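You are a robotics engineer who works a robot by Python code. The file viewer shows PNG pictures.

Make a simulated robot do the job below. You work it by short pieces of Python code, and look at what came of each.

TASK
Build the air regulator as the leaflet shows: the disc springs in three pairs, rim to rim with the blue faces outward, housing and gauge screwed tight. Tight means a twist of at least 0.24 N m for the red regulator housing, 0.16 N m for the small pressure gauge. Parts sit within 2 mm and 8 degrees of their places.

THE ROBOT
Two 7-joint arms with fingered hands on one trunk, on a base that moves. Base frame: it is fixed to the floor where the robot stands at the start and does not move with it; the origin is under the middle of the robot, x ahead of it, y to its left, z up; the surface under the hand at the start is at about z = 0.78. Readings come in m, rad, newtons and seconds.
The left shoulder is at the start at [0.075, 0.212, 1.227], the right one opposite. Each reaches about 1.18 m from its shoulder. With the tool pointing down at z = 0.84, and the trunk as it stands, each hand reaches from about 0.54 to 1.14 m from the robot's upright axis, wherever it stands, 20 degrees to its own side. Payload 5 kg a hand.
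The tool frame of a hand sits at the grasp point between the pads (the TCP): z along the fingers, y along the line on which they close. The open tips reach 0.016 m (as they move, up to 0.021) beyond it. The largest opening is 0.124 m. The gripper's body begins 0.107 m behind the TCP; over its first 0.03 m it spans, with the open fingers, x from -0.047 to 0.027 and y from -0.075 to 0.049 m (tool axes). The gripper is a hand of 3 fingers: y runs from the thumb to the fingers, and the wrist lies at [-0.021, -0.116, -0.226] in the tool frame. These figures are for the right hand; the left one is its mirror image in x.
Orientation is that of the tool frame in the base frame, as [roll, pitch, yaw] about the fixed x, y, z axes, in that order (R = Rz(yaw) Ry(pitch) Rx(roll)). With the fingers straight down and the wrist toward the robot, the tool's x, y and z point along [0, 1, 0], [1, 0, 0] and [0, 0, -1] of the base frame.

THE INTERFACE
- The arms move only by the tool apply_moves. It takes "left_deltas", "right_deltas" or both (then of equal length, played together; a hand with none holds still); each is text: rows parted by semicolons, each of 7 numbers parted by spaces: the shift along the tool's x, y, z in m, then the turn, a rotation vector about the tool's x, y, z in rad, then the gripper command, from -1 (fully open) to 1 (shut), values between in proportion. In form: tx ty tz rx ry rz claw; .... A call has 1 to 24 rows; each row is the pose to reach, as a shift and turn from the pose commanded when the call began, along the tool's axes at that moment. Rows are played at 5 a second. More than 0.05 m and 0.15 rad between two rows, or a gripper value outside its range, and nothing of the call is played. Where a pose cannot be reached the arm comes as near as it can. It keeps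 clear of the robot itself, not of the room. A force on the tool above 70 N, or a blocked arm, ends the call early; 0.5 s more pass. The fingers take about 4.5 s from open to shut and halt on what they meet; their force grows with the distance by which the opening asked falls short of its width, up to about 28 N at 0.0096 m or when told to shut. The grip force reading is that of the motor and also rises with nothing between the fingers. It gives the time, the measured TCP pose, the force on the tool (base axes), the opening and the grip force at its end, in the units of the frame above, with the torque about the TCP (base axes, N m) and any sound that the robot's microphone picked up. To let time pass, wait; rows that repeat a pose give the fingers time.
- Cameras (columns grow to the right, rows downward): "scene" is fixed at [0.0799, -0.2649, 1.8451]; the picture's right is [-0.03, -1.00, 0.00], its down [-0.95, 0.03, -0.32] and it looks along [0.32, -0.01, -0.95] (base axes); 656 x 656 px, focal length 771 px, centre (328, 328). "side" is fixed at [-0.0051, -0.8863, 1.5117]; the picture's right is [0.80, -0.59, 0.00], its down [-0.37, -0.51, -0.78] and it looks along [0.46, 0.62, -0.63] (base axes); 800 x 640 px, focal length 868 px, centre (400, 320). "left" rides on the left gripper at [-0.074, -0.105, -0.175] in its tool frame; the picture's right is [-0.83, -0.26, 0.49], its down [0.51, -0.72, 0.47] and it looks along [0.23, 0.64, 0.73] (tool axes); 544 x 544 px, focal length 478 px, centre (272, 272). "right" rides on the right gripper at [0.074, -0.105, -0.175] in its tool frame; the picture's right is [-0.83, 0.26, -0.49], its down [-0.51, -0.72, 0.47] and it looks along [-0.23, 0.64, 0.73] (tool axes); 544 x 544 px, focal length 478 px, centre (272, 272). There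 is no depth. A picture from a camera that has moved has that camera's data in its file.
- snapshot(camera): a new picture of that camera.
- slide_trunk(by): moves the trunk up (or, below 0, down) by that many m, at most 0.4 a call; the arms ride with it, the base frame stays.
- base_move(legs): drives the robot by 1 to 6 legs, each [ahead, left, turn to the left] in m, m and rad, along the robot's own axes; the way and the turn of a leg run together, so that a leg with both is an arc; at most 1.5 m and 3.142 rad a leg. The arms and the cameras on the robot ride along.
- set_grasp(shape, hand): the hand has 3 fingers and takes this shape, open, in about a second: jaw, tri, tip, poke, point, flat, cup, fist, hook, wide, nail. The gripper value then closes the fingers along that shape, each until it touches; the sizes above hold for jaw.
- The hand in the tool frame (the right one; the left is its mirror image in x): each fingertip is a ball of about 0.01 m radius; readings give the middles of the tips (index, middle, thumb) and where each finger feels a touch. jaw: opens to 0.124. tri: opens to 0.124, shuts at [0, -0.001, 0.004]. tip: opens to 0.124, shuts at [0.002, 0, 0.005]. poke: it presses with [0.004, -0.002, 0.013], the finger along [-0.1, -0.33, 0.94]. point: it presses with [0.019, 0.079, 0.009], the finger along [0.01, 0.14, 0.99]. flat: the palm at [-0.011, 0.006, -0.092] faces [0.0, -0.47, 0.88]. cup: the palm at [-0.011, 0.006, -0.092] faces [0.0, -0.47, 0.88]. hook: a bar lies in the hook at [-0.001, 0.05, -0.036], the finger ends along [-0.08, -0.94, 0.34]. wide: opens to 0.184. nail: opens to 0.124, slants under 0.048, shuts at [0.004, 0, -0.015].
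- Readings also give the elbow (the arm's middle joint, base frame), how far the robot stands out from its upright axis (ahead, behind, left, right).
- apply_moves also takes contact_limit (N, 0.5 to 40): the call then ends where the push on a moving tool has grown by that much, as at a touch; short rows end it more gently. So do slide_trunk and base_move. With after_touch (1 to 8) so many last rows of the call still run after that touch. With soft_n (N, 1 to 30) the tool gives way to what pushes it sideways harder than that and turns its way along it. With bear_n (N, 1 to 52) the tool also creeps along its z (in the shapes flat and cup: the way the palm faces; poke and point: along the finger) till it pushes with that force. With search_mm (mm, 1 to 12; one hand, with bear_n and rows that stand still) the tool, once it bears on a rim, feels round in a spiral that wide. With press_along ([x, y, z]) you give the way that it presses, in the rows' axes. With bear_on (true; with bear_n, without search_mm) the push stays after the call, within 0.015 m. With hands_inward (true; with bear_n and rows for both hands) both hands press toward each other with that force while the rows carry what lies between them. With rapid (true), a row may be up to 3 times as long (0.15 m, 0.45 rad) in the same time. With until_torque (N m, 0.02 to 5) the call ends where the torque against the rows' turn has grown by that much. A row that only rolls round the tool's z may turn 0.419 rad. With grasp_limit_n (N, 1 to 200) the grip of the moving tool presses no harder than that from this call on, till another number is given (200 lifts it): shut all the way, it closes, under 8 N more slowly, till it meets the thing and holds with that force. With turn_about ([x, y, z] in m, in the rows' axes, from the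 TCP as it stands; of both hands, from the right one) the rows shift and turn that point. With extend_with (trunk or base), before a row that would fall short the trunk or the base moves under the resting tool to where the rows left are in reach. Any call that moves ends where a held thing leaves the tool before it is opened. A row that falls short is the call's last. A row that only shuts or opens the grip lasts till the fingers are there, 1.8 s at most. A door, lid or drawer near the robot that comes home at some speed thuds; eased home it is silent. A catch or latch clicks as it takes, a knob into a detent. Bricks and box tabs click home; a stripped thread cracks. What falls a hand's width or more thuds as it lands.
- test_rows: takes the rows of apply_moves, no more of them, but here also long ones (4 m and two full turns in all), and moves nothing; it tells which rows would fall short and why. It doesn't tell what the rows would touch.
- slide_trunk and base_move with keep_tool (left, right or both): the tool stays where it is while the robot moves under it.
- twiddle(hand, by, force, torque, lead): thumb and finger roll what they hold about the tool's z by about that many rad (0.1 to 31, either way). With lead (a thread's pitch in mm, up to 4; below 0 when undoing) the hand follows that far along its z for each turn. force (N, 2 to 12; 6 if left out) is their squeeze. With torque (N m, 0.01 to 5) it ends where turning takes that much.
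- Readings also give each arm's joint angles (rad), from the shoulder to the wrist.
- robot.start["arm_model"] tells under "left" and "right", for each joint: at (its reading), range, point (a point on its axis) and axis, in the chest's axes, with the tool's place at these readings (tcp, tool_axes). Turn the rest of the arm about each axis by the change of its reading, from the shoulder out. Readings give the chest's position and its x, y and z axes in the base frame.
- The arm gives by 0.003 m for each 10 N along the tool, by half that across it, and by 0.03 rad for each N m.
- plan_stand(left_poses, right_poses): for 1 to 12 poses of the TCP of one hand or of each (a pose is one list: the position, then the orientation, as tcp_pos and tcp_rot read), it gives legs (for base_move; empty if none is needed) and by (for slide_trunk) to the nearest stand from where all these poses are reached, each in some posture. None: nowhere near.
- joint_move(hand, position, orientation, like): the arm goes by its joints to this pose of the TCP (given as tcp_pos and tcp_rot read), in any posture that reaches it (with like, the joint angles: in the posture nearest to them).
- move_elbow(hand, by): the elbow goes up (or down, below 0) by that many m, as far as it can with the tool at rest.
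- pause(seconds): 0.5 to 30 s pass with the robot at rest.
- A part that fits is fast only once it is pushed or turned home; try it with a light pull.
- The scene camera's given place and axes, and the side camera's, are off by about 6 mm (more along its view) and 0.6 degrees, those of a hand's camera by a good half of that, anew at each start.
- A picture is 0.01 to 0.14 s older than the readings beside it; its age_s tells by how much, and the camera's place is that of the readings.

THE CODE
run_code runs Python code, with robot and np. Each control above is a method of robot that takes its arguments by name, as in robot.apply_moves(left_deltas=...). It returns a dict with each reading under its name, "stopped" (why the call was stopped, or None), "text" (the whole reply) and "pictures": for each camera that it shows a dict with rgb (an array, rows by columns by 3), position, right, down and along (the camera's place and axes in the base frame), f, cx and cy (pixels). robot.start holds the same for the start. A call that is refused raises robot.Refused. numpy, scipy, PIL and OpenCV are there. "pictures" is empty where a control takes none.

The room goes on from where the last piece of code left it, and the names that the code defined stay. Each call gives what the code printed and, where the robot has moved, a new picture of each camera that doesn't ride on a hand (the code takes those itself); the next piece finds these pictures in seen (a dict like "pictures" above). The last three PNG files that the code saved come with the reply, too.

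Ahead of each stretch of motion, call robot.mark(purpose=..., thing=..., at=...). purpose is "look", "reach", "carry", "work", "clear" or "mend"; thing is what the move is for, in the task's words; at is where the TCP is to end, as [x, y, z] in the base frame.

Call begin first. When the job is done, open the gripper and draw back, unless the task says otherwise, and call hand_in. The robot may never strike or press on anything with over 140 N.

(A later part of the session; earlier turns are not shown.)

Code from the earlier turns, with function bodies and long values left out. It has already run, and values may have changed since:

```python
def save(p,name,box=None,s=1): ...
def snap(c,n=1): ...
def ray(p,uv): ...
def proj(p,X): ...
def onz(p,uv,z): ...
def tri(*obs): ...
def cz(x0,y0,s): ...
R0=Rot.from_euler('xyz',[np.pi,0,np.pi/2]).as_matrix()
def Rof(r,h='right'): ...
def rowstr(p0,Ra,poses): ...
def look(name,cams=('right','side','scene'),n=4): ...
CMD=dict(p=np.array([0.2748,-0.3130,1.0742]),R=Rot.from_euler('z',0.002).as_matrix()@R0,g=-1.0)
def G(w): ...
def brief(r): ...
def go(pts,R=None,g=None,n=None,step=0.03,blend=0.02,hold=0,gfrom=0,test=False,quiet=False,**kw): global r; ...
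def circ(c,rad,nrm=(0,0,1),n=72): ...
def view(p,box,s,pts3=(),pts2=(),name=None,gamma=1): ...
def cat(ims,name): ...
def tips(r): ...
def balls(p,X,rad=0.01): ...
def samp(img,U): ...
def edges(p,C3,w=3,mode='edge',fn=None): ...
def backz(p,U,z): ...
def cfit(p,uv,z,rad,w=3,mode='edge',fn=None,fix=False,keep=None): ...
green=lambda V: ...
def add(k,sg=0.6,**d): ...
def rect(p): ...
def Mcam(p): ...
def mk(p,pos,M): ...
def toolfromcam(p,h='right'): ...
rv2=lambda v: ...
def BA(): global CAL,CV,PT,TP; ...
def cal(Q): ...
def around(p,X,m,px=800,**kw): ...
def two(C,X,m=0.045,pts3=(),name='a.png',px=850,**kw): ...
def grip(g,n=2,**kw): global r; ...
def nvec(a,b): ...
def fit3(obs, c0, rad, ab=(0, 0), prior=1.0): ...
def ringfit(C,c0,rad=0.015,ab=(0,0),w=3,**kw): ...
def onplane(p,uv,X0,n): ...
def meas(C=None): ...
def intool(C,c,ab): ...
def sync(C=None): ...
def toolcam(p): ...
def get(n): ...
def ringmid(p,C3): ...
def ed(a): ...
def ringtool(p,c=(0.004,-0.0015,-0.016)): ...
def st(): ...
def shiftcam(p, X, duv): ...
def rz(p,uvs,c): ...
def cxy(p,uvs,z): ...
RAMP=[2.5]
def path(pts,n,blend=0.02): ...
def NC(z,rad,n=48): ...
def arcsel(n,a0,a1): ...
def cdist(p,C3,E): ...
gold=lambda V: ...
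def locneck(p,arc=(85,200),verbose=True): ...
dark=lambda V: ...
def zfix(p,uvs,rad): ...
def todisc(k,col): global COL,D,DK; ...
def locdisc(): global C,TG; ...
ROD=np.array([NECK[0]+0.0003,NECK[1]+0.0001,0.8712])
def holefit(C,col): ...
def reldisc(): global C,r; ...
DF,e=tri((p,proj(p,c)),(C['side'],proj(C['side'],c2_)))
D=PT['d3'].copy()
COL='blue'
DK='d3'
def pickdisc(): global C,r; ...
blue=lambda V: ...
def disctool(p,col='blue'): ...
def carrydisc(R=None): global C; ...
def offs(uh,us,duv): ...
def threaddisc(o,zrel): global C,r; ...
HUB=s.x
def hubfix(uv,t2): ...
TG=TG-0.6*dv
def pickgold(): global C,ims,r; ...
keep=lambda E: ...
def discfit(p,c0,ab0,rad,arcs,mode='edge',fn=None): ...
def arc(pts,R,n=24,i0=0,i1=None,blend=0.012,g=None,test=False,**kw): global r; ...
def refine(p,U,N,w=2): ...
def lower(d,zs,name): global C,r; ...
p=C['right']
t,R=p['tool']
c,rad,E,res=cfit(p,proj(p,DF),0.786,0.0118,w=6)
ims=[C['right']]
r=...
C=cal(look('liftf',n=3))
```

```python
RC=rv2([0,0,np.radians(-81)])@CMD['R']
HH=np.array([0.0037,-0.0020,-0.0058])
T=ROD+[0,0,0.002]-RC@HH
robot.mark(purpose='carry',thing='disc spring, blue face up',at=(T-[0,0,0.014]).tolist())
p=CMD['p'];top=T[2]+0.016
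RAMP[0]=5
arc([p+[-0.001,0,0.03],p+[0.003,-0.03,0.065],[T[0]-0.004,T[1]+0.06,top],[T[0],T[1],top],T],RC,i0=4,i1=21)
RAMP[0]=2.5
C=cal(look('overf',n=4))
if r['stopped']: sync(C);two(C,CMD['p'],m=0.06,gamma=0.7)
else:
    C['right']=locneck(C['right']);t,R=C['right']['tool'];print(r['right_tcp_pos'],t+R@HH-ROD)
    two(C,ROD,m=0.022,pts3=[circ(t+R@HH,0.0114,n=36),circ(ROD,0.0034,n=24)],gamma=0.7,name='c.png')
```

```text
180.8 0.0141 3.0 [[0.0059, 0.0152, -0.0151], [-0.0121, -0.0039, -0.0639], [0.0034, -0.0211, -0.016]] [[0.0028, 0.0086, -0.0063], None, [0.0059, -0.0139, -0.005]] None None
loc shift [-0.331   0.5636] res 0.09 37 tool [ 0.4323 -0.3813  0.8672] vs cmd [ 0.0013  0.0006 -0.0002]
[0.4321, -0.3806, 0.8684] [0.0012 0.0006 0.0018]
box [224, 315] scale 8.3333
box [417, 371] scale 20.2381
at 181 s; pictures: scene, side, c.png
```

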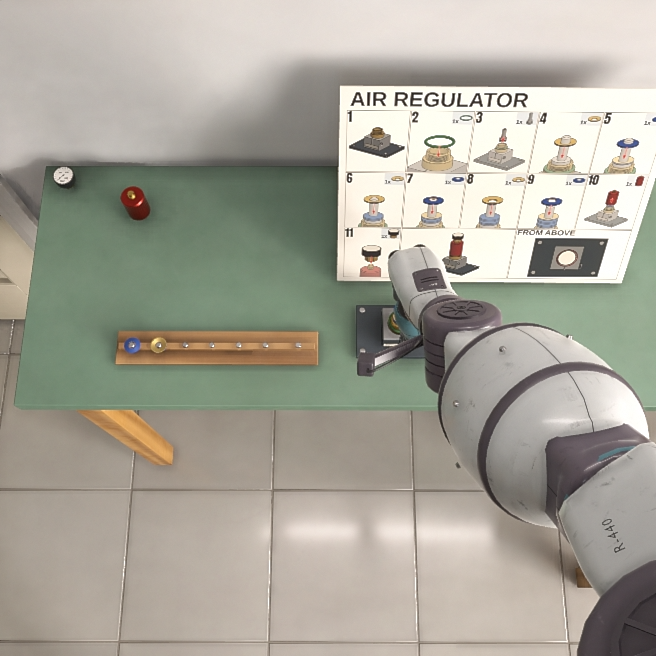

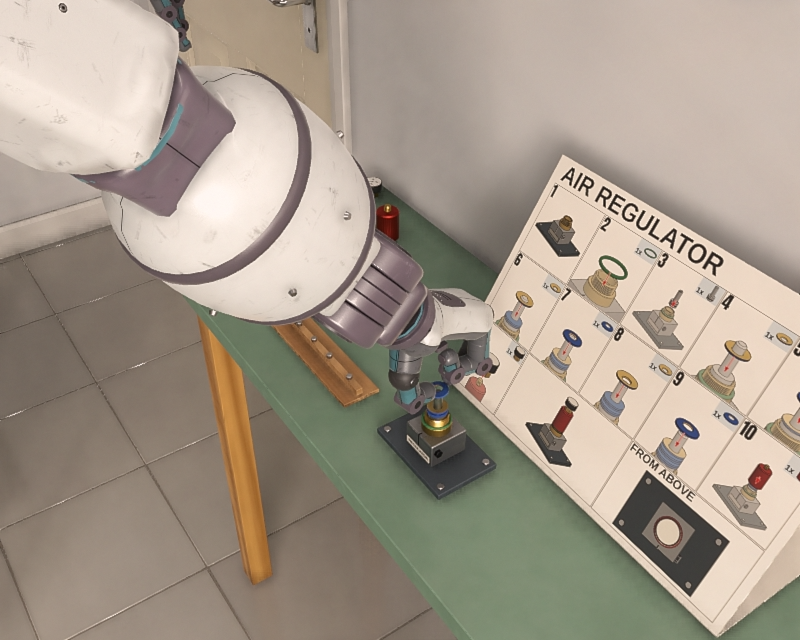

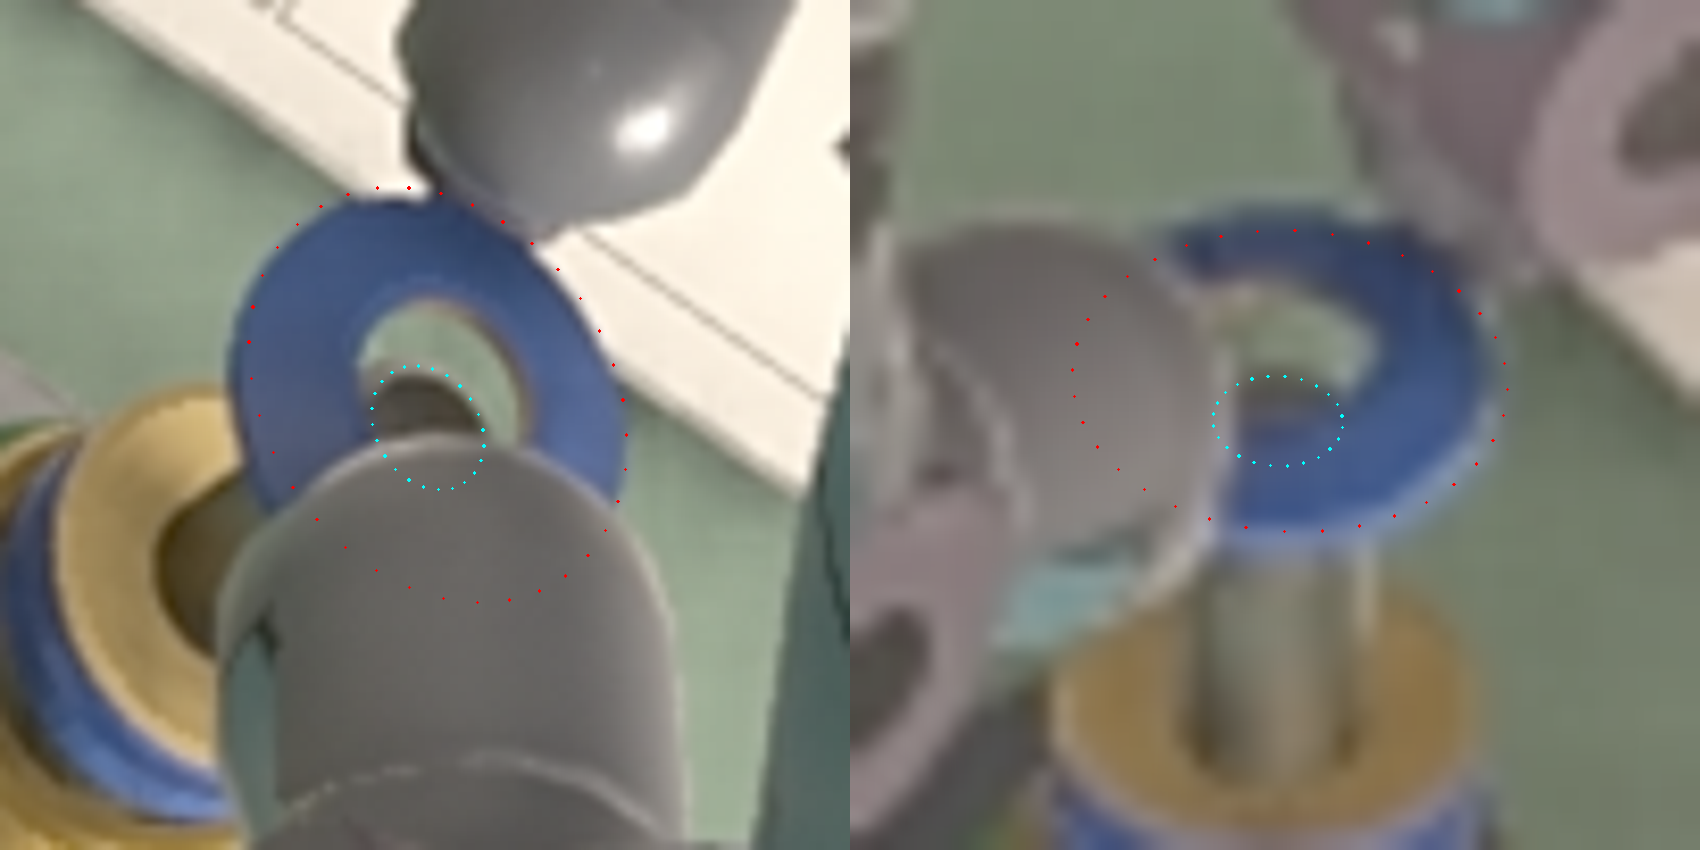

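```python
ra=cz(224,315,8.3333);sa=cz(417-850/20.2381,371,20.2381)
Eh=np.array([ra(*u) for u in[(229,370),(243,285),(290,222),(350,198),(560,275),(600,340),(623,420),(620,480),(237,440),(258,500)]])
Es=np.array([sa(*u) for u in[(1165,235),(1280,208),(1380,222),(1470,290),(1495,380),(1480,460),(1420,520),(1340,550),(1250,552)]])
c,ab,e=fit3([(C['right'],Eh),(C['side'],Es)],t+R@HH,0.0120);print(c-ROD,np.degrees(ab),e)
Hh=np.array([ra(*u) for u in[(357,380),(365,335),(392,305),(435,297),(480,317),(517,360),(534,415),(372,430)]])
Hs=np.array([sa(*u) for u in[(1210,286),(1280,277),(1345,298),(1378,350),(1350,400),(1290,422),(1240,420)]])
c2,ab2,e2=fit3([(C['right'],Hh),(C['side'],Hs)],c+[0,0,0.002],0.0052,ab,prior=0.01);print(c2-ROD,np.degrees(ab2),e2)
two(C,ROD,m=0.018,pts3=[circ(c,0.012,nvec(*ab),36),circ(ROD,0.0034,n=24),circ(c2,0.0052,nvec(*ab),24)],gamma=0.7,name='c.png')
```

```text
[-0.      0.001   0.0018] [-4.7847 -3.0704] 0.15391124975228543
[-0.0005  0.0013  0.0041] [-4.5748 -2.9736] 0.1768129196354185
box [234, 325] scale 10.3659
box [421, 375] scale 25.0
at 181 s; pictures: c.png
```

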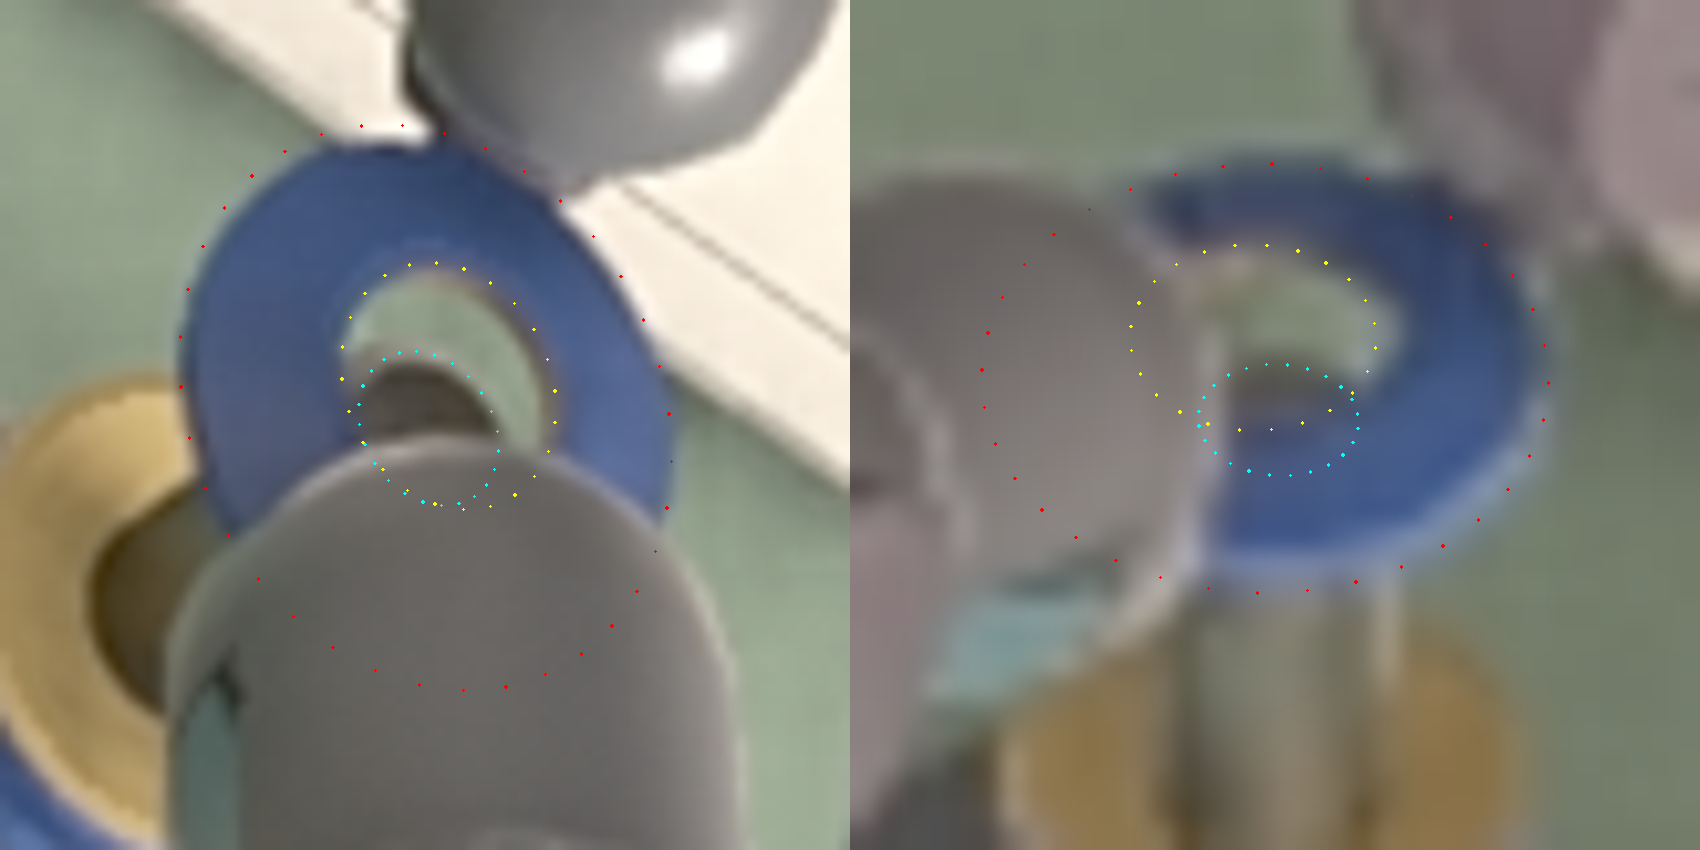

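```python
lower([0.0001,-0.0008],[0.0002,0.001,0.0022,0.0034,0.0045,0.0055],'tipf')
```

```text
182.3 0.014 3.4 [[0.005, 0.0158, -0.0144], [-0.0121, -0.0039, -0.0639], [0.004, -0.021, -0.0158]] [[0.0027, 0.009, -0.0061], None, [0.0041, -0.0132, -0.0055]] None None
[-0.7, -0.1, -0.4] [0.4321, -0.3817, 0.8637] [ 0.4311 -0.3827  0.8619]
loc shift [-1.8283  1.5109] res 0.02 36 tool [ 0.432  -0.3821  0.8622] vs cmd [0.0009 0.0006 0.0003]
box [224, 313] scale 8.3333
box [417, 374] scale 20.2381
at 182 s; pictures: scene, side, c.png
```

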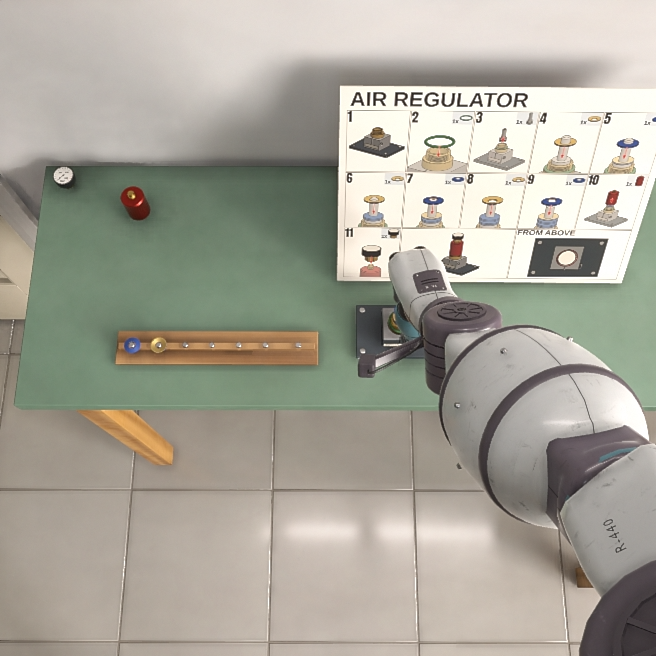

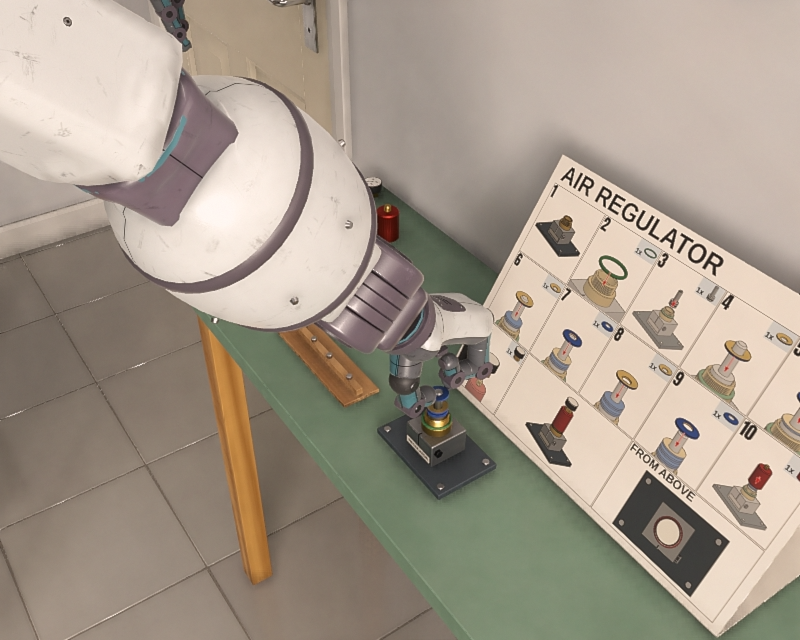

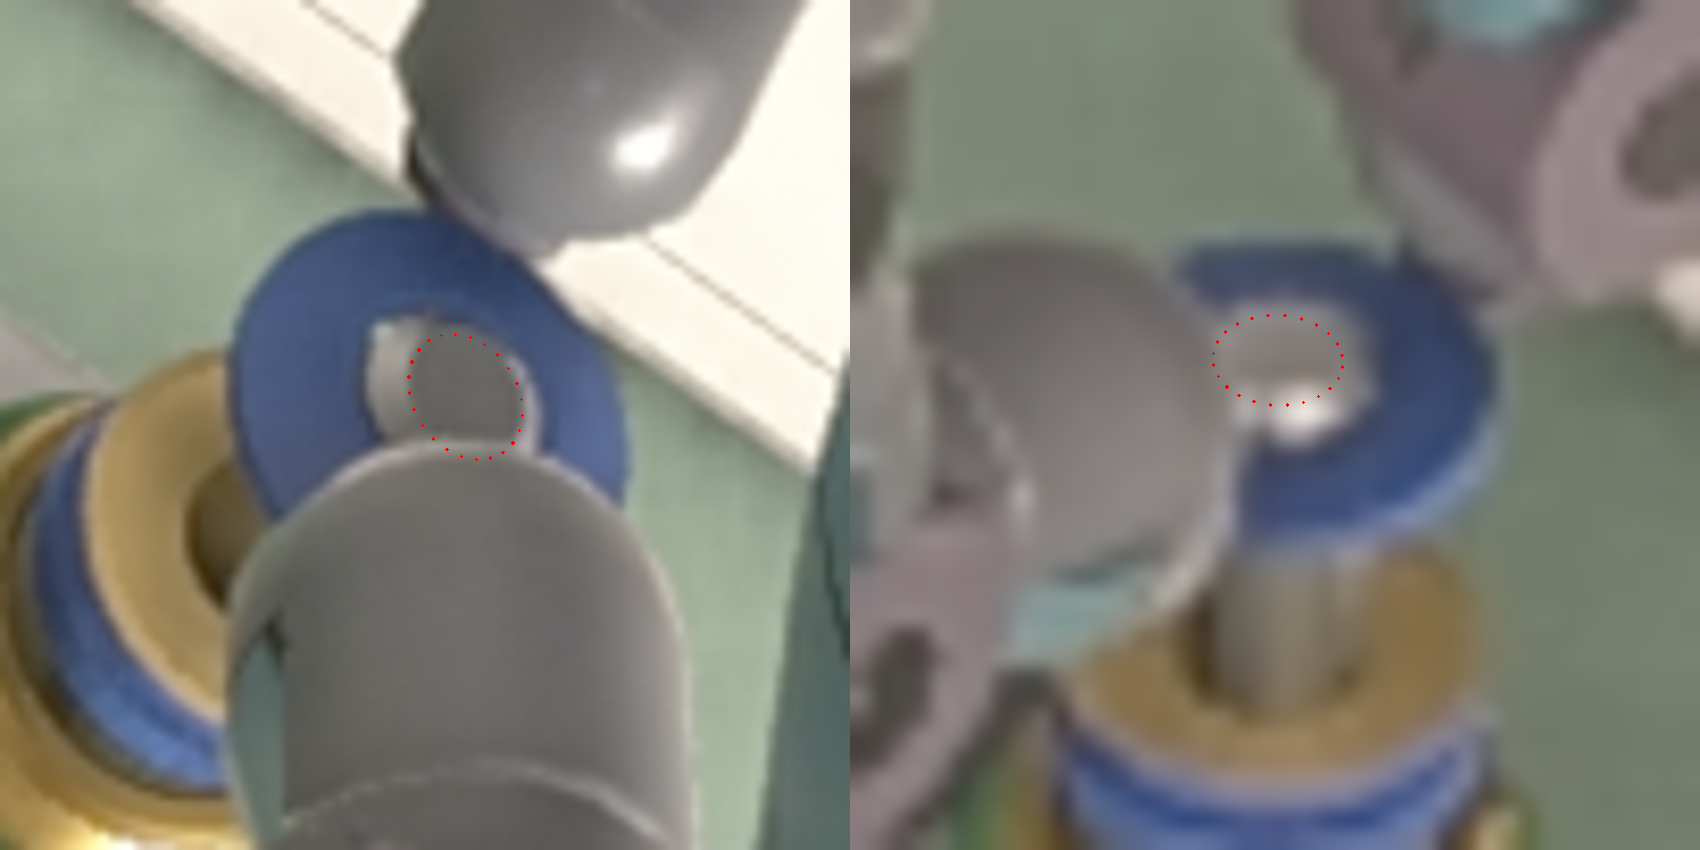

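```python
lower([0,-0.0001],[0.0006,0.0018,0.0035,0.0055,0.008,0.0105,0.012],'onf')
def release(col,w=0.030,n=4):
    global r,C
    robot.mark(purpose='clear',thing='disc spring, %s face up'%col,at=CMD['p'].tolist())
    r=robot.apply_moves(right_deltas='0 0 0 0 0 0 %.5f'%G(w));CMD['g']=G(w);st()
    C=cal(look('rel%d'%n,n=3));C['right']=locneck(C['right'])
    two(C,ROD-[0,0,0.015],m=0.03,gamma=0.7,pts3=[circ(ROD,0.0034,n=24)],name='a.png')
if not r['stopped']: release('blue')
```

```text
184.0 0.0139 3.2 [[0.005, 0.0158, -0.0144], [-0.0121, -0.0039, -0.0639], [0.0034, -0.0199, -0.017]] [[0.003, 0.0089, -0.005], None, [0.0043, -0.0126, -0.0058]] None None
[-0.8, -1.0, -0.7] [0.4329, -0.3828, 0.8504] [ 0.4311 -0.3828  0.8499]
loc shift [-0.2429 -1.428 ] res 0.09 37 tool [ 0.4322 -0.3822  0.8509] vs cmd [0.0011 0.0007 0.0009]
box [236, 301] scale 8.0189
box [417, 374] scale 20.2381
185.5 0.031 0.0 [[0.0041, 0.0255, -0.0151], [-0.0128, -0.0044, -0.0582], [0.0039, -0.0264, -0.0158]] None [-0.05, 0.04, 0.08] None
loc shift [-0.3038 -1.2415] res 0.01 37 tool [ 0.4324 -0.3819  0.8512] vs cmd [0.0013 0.0009 0.0012]
box [206, 296] scale 6.1594
box [410, 374] scale 15.1786
at 186 s; pictures: scene, side, c.png, a.png
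```

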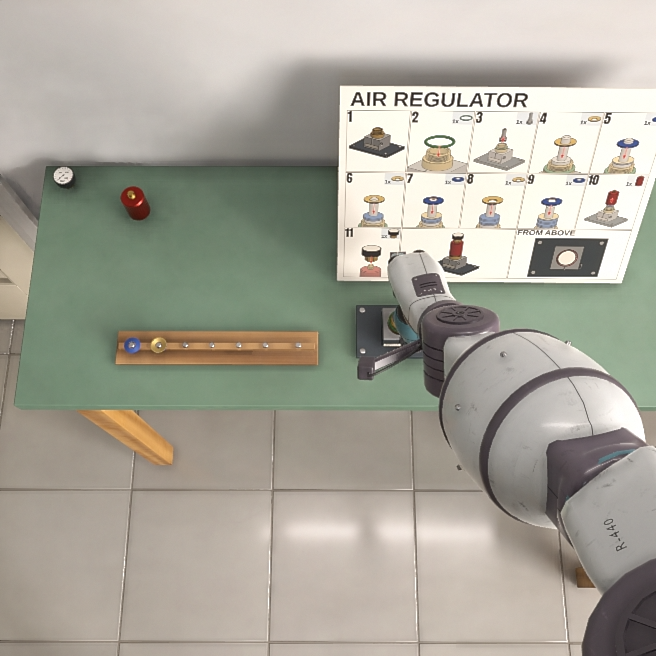

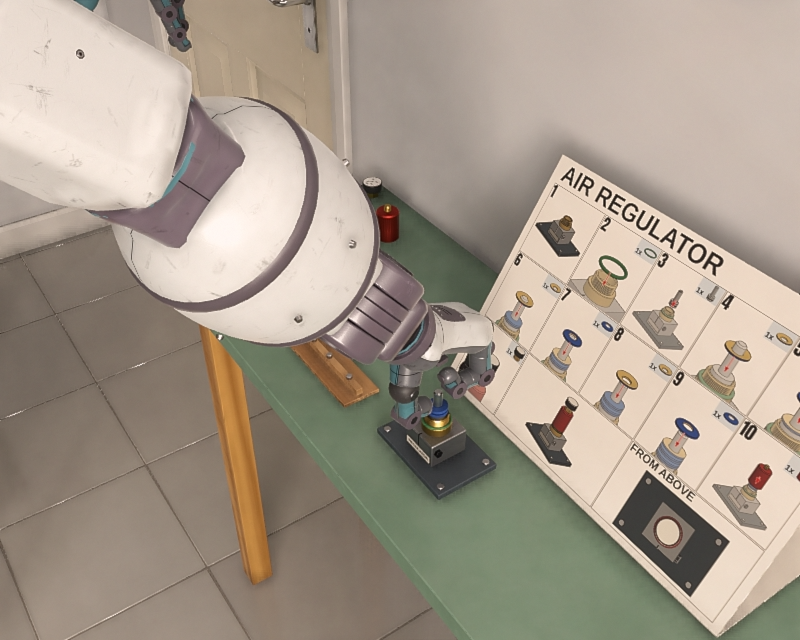

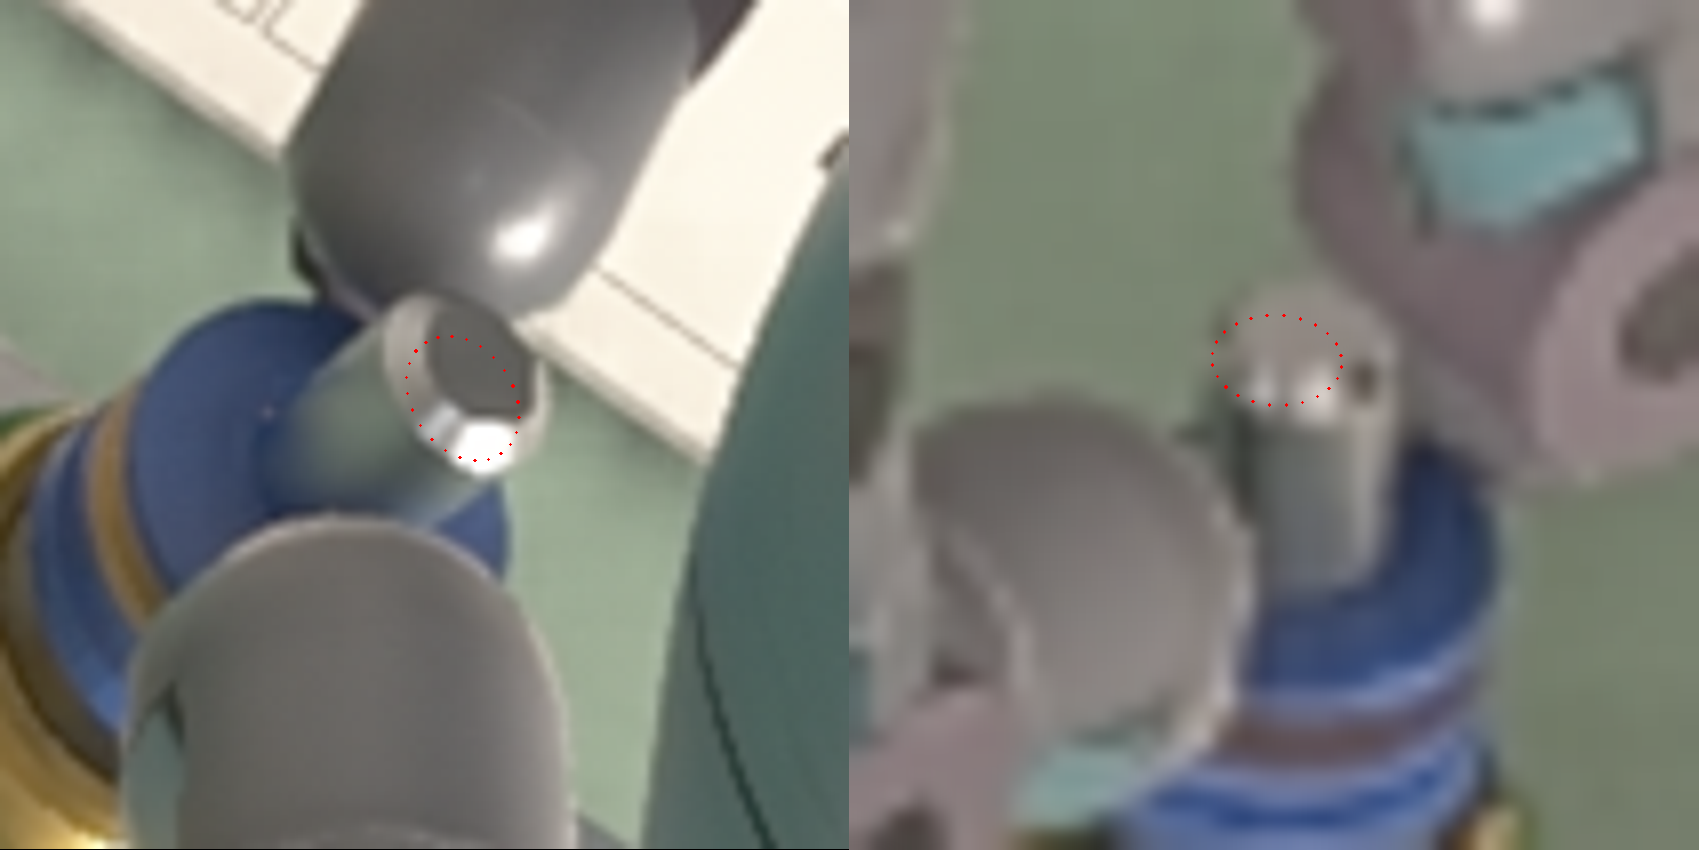

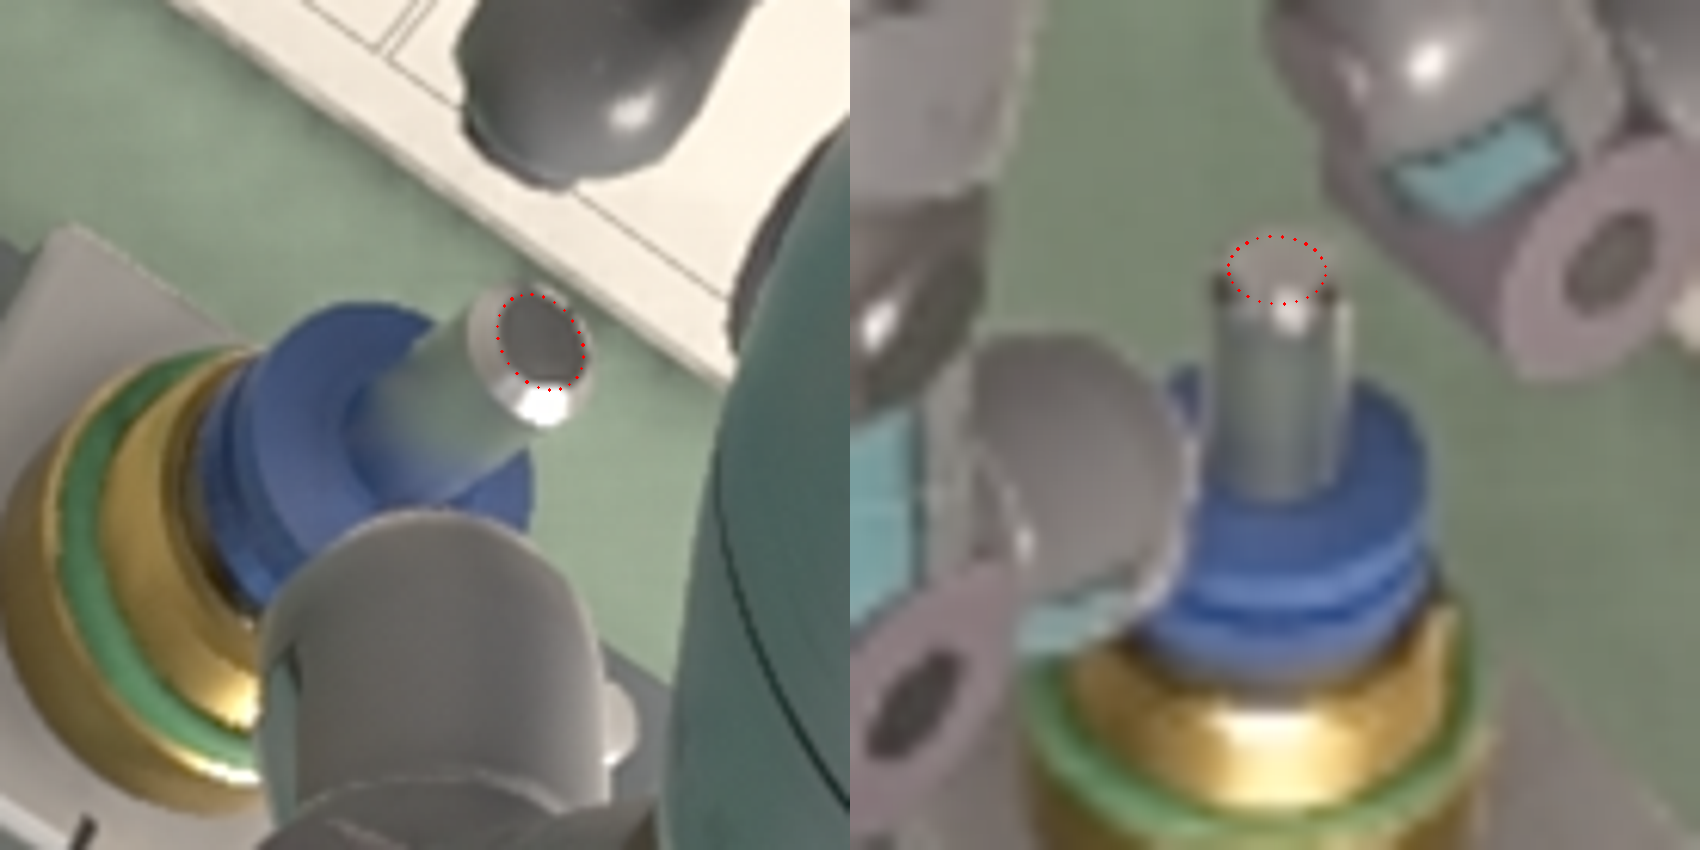

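```python
CMD['p']=CMD['p']+[0.001,0.0006,0.0006]
RQ=rv2([0,0,np.radians(0)])@rv2([0,-0.028,0])@R0
HN={'gold':np.array([0.0037,-0.0018,-0.0075]),'blue':np.array([0.0037,-0.0018,-0.0062])}
def todisc2(k,col):
    global D,COL,DK,C,TG,t2
    D=PT[k].copy();COL=col;DK=k
    T=D+[0,0,0.003]-RQ@HN[col]
    robot.mark(purpose='reach',thing='disc spring, %s face up'%col,at=(T-[0,0,0.003]).tolist())
    p=CMD['p'];top=0.882
    arc([[p[0],p[1],top],[p[0]-0.003,p[1]+0.05,top+0.002],T+[0,-0.012,0.04],T+[0,0,0.015],T],RQ,n=21,i0=3,i1=17,g=G(0.026))
    C=cal(look('at'+DK,n=4));p=C['right']
    c,rad,E,res=cfit(p,proj(p,D),D[2],0.0116,w=5)
    p=shiftcam(p,D,proj(p,c)-proj(p,D));t,R=p['tool'];C['right']=p
    v=ray(p,proj(p,D))[1];prior=0.35*np.array(r['right_tcp_pos'])+0.35*t+0.3*CMD['p'];t2=t+v*((prior-t)@v)
    TG=CMD['p']+(D-R@HN[col]-t2)
    print('rad',rad,res,'tool',t,t2,'read',r['right_tcp_pos'],r['right_tcp_rot'],'cmd',CMD['p'],'move',TG-CMD['p'])
    two(C,D,m=0.045,pts3=[circ(D,0.0114,n=36),tips(r),t2+R@HUB],gamma=0.7,name='b.png')
todisc2('d1','gold');print(HUB)
```

```text
190.2 0.0265 0.1 [[0.0042, 0.0229, -0.0136], [-0.0129, -0.005, -0.0569], [0.0027, -0.0225, -0.0172]] None None None
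rad 0.010934968351019328 0.1330531027046774 tool [ 0.4178 -0.0422  0.7914] [ 0.4176 -0.042   0.7918] read [0.4176, -0.0402, 0.7915] [3.108, 0.004, 1.573] cmd [ 0.4183 -0.0406  0.7919] move [ 0.0008  0.0014 -0.0029]
box [171, 256] scale 4.1262
box [239, 261] scale 12.8788
[-0.024  0.003 -0.038]
at 190 s; pictures: scene, side, b.png
```

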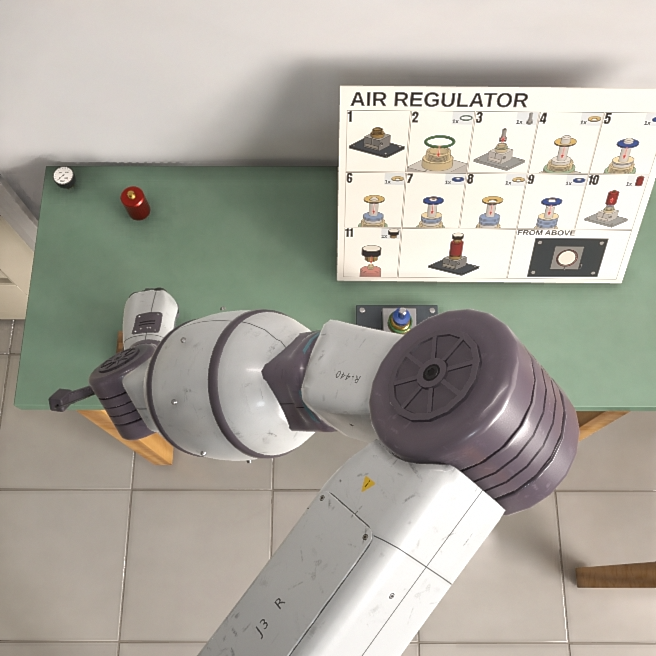

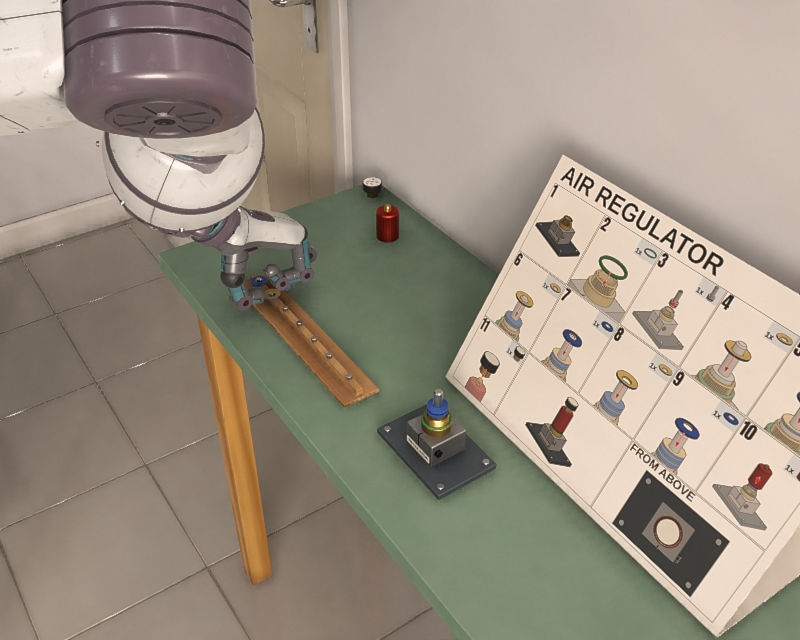

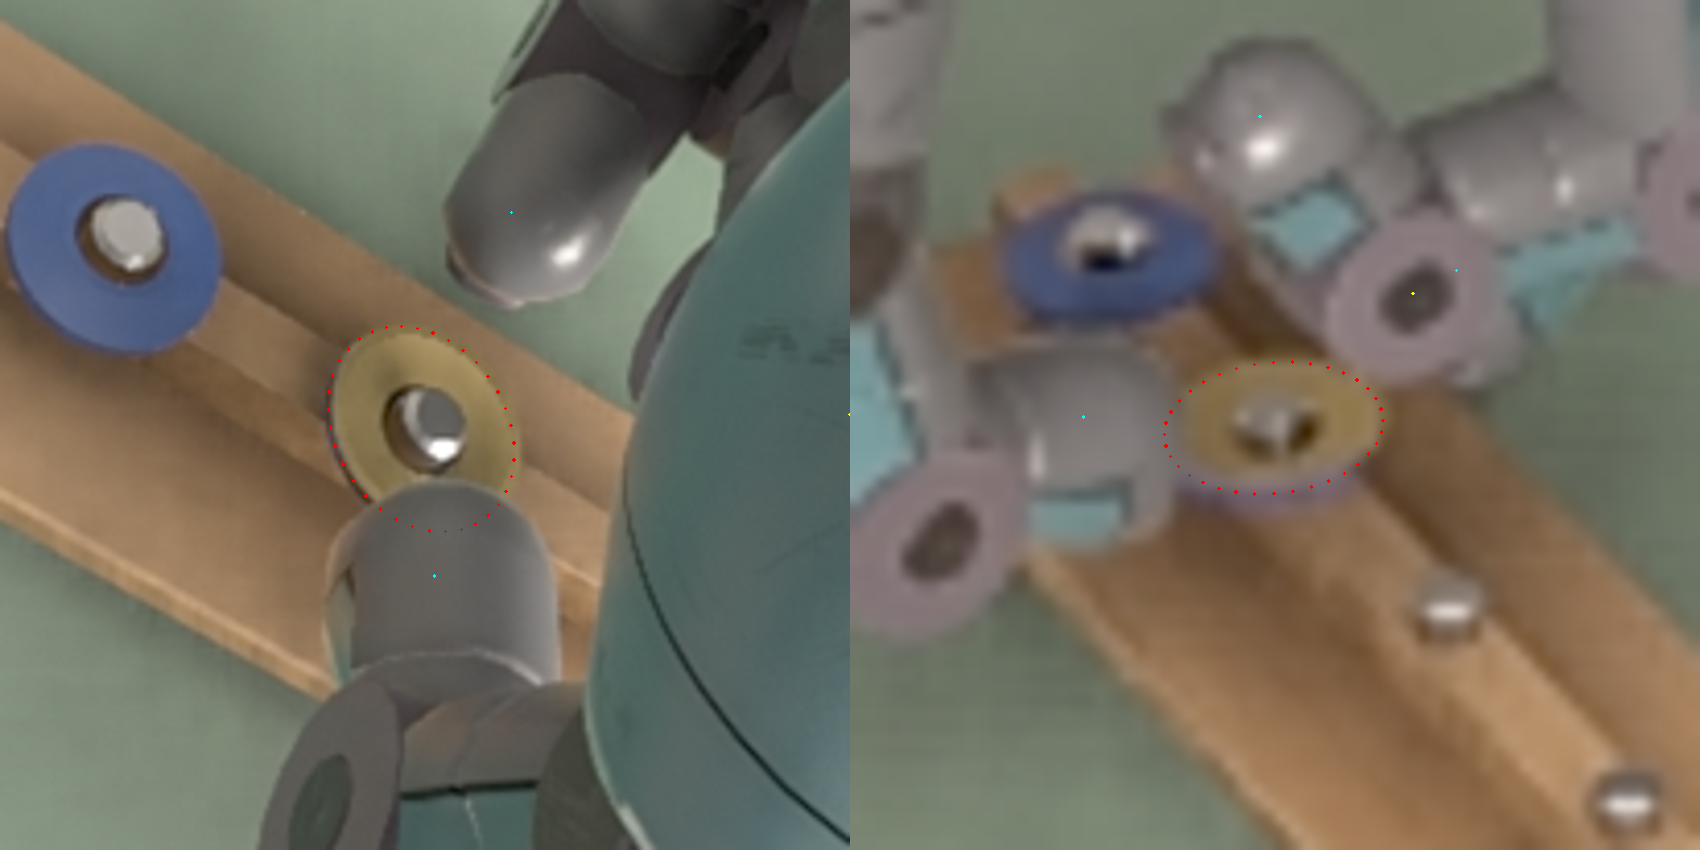

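```python
def picknail(TG,ref,lift=True):
    global r,C,ims
    go([TG],n=2,quiet=True);print(r['right_ft_force']);ims=[snap('right',2)]
    r=robot.apply_moves(right_deltas='0 0 0 0 0 0 1',grasp_limit_n=4.5);CMD['g']=1;st();ims.append(snap('right',2))
    tc=r.get('right_touch')
    if lift and tc and tc[0] and tc[2] and r['right_gripper_width']>0.011:
        go([TG+[0,0,0.003]],n=5,quiet=True);st()
    C=cal(look('grip'+DK,n=2));ims.append(C['right'])
    if r['stopped']: sync(C)
    cat([view(q,(235,295,315,400),5,gamma=0.7) for q in ims]+[view(get(ref)['pics']['right'],(235,295,315,400),5,gamma=0.7),around(C['side'],D,0.03,525,gamma=0.7)],'c.png')
picknail(TG+[0,-0.0002,0],'liftg')
```

```text
cmd [ 0.4191 -0.0394  0.789 ] meas-cmd [-0.0002 -0.0004  0.0002]
[0.0, 0.1, -0.1]
192.2 0.0126 4.7 [[0.0043, 0.0153, -0.014], [-0.0129, -0.005, -0.0622], [0.0036, -0.0199, -0.0171]] [[0.0034, 0.0091, -0.0071], None, [0.0045, -0.0129, -0.0072]] [-0.02, 0.04, 0.86] None
cmd [ 0.4191 -0.0394  0.792 ] meas-cmd [-0.0011  0.0007  0.    ]
193.5 0.0132 5.2 [[0.0053, 0.0152, -0.0132], [-0.0124, -0.0035, -0.0687], [0.0024, -0.0188, -0.0165]] [[0.003, 0.0089, -0.0075], None, [0.0036, -0.0132, -0.0074]] None None
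box [250, 272] scale 11.9318
at 194 s; pictures: scene, side
```

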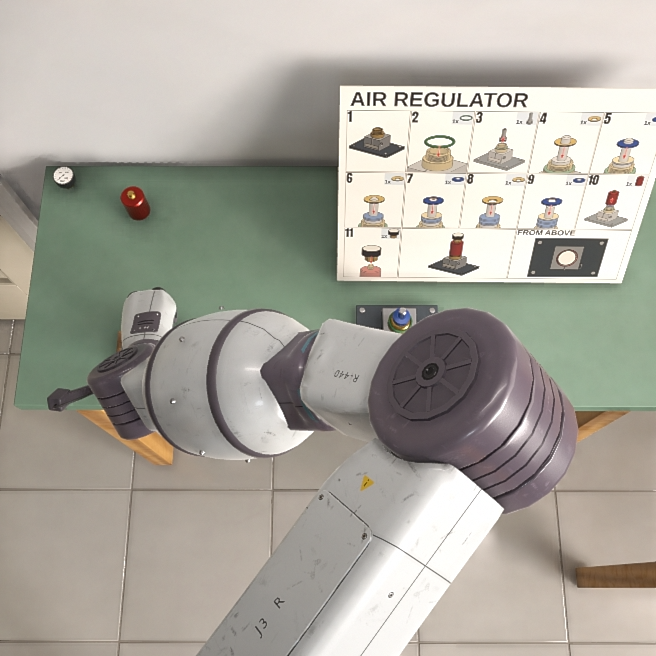

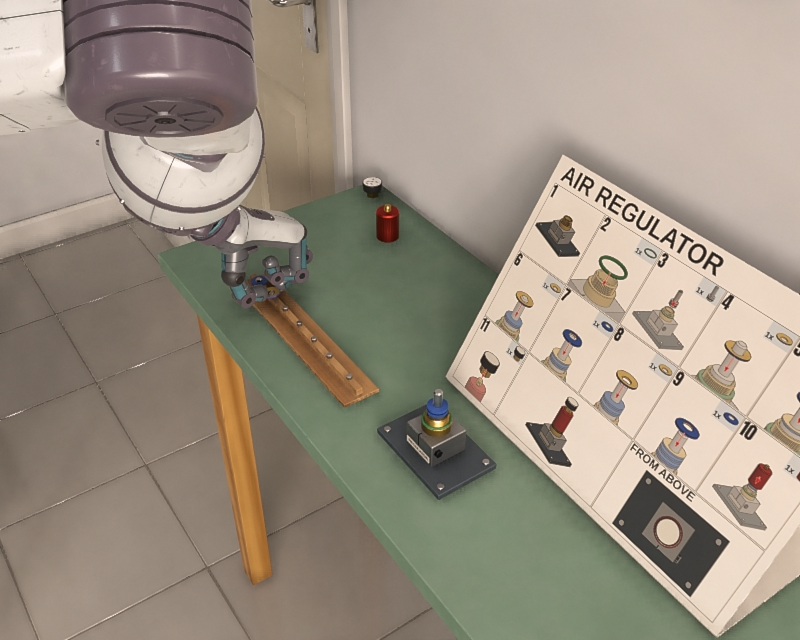

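View /workdir/runs/start0/c.png

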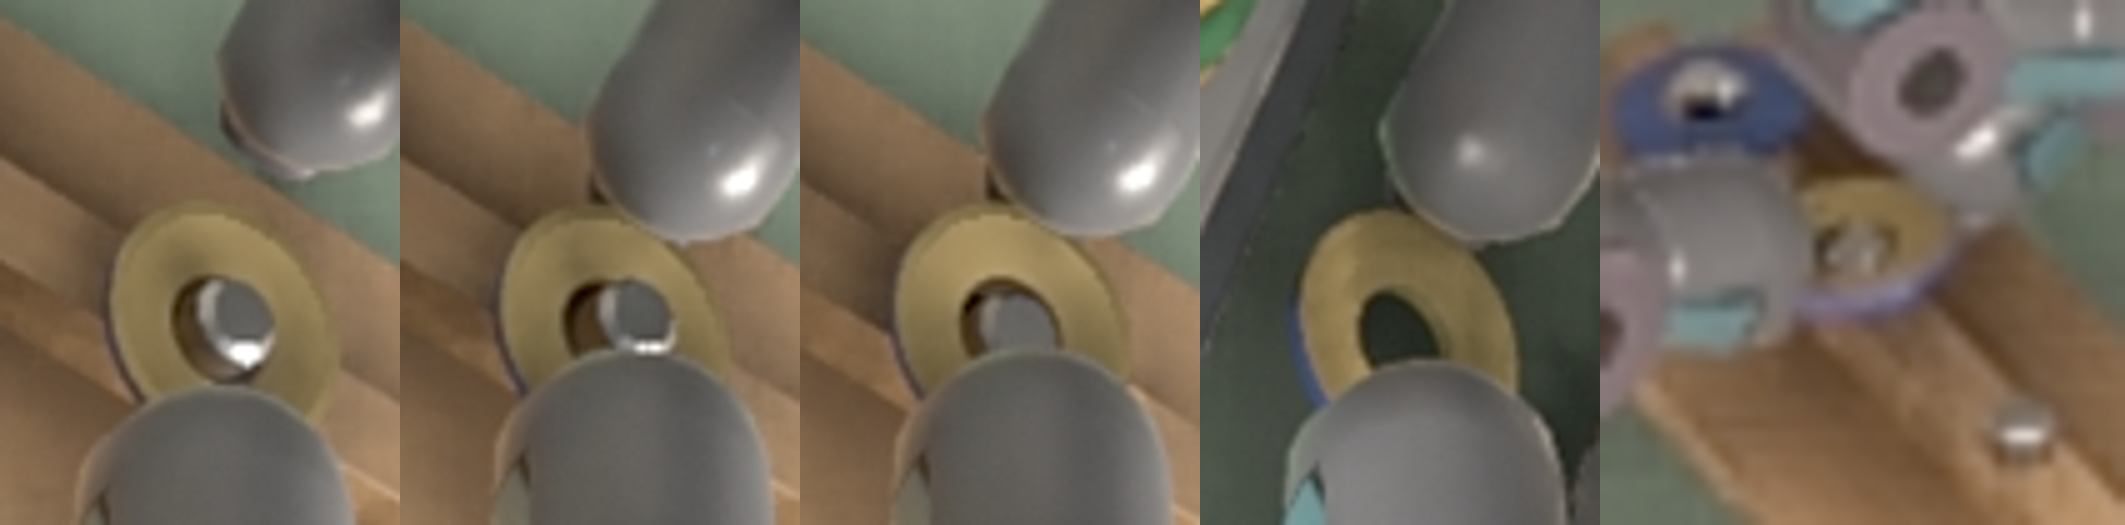

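```python
def carry2(h):
    global C,t,R
    RC=rv2([0,0,np.radians(3)])@CMD['R'];T=ROD+[0,0,h]-RC@HH
    robot.mark(purpose='carry',thing='disc spring, %s face up'%COL,at=(T-[0,0,0.012]).tolist())
    p=CMD['p'];top=T[2]+0.014
    RAMP[0]=6
    arc([p+[0,0,0.03],p+[0.001,-0.03,0.06],[T[0]-0.003,T[1]+0.06,top],[T[0],T[1],top],T],RC,i0=4,i1=21)
    RAMP[0]=2.5
    C=cal(look('over'+DK,n=4))
    if r['stopped']: sync(C);two(C,CMD['p'],m=0.06,gamma=0.7);return
    C['right']=locneck(C['right']);t,R=C['right']['tool'];print(r['right_tcp_pos'],t+R@HH-ROD)
    two(C,ROD,m=0.022,pts3=[circ(t+R@HH,0.0114,n=36),circ(ROD,0.0034,n=24)],gamma=0.7,name='a.png')
HH=np.array([0.0039,-0.0020,-0.0080]);carry2(0.0045)
```

```text
198.6 0.0133 4.9 [[0.0045, 0.0163, -0.0136], [-0.0124, -0.0035, -0.0687], [0.003, -0.0199, -0.0171]] [[0.003, 0.0089, -0.0068], None, [0.0049, -0.0124, -0.0079]] None None
loc shift [-0.0306 -1.3998] res 0.09 38 tool [ 0.431  -0.3822  0.8667] vs cmd [ 0.      0.0001 -0.001 ]
[0.4323, -0.3816, 0.8673] [-0.      0.0001  0.0034]
box [225, 313] scale 8.5
box [417, 371] scale 20.2381
at 199 s; pictures: scene, side, a.png
```

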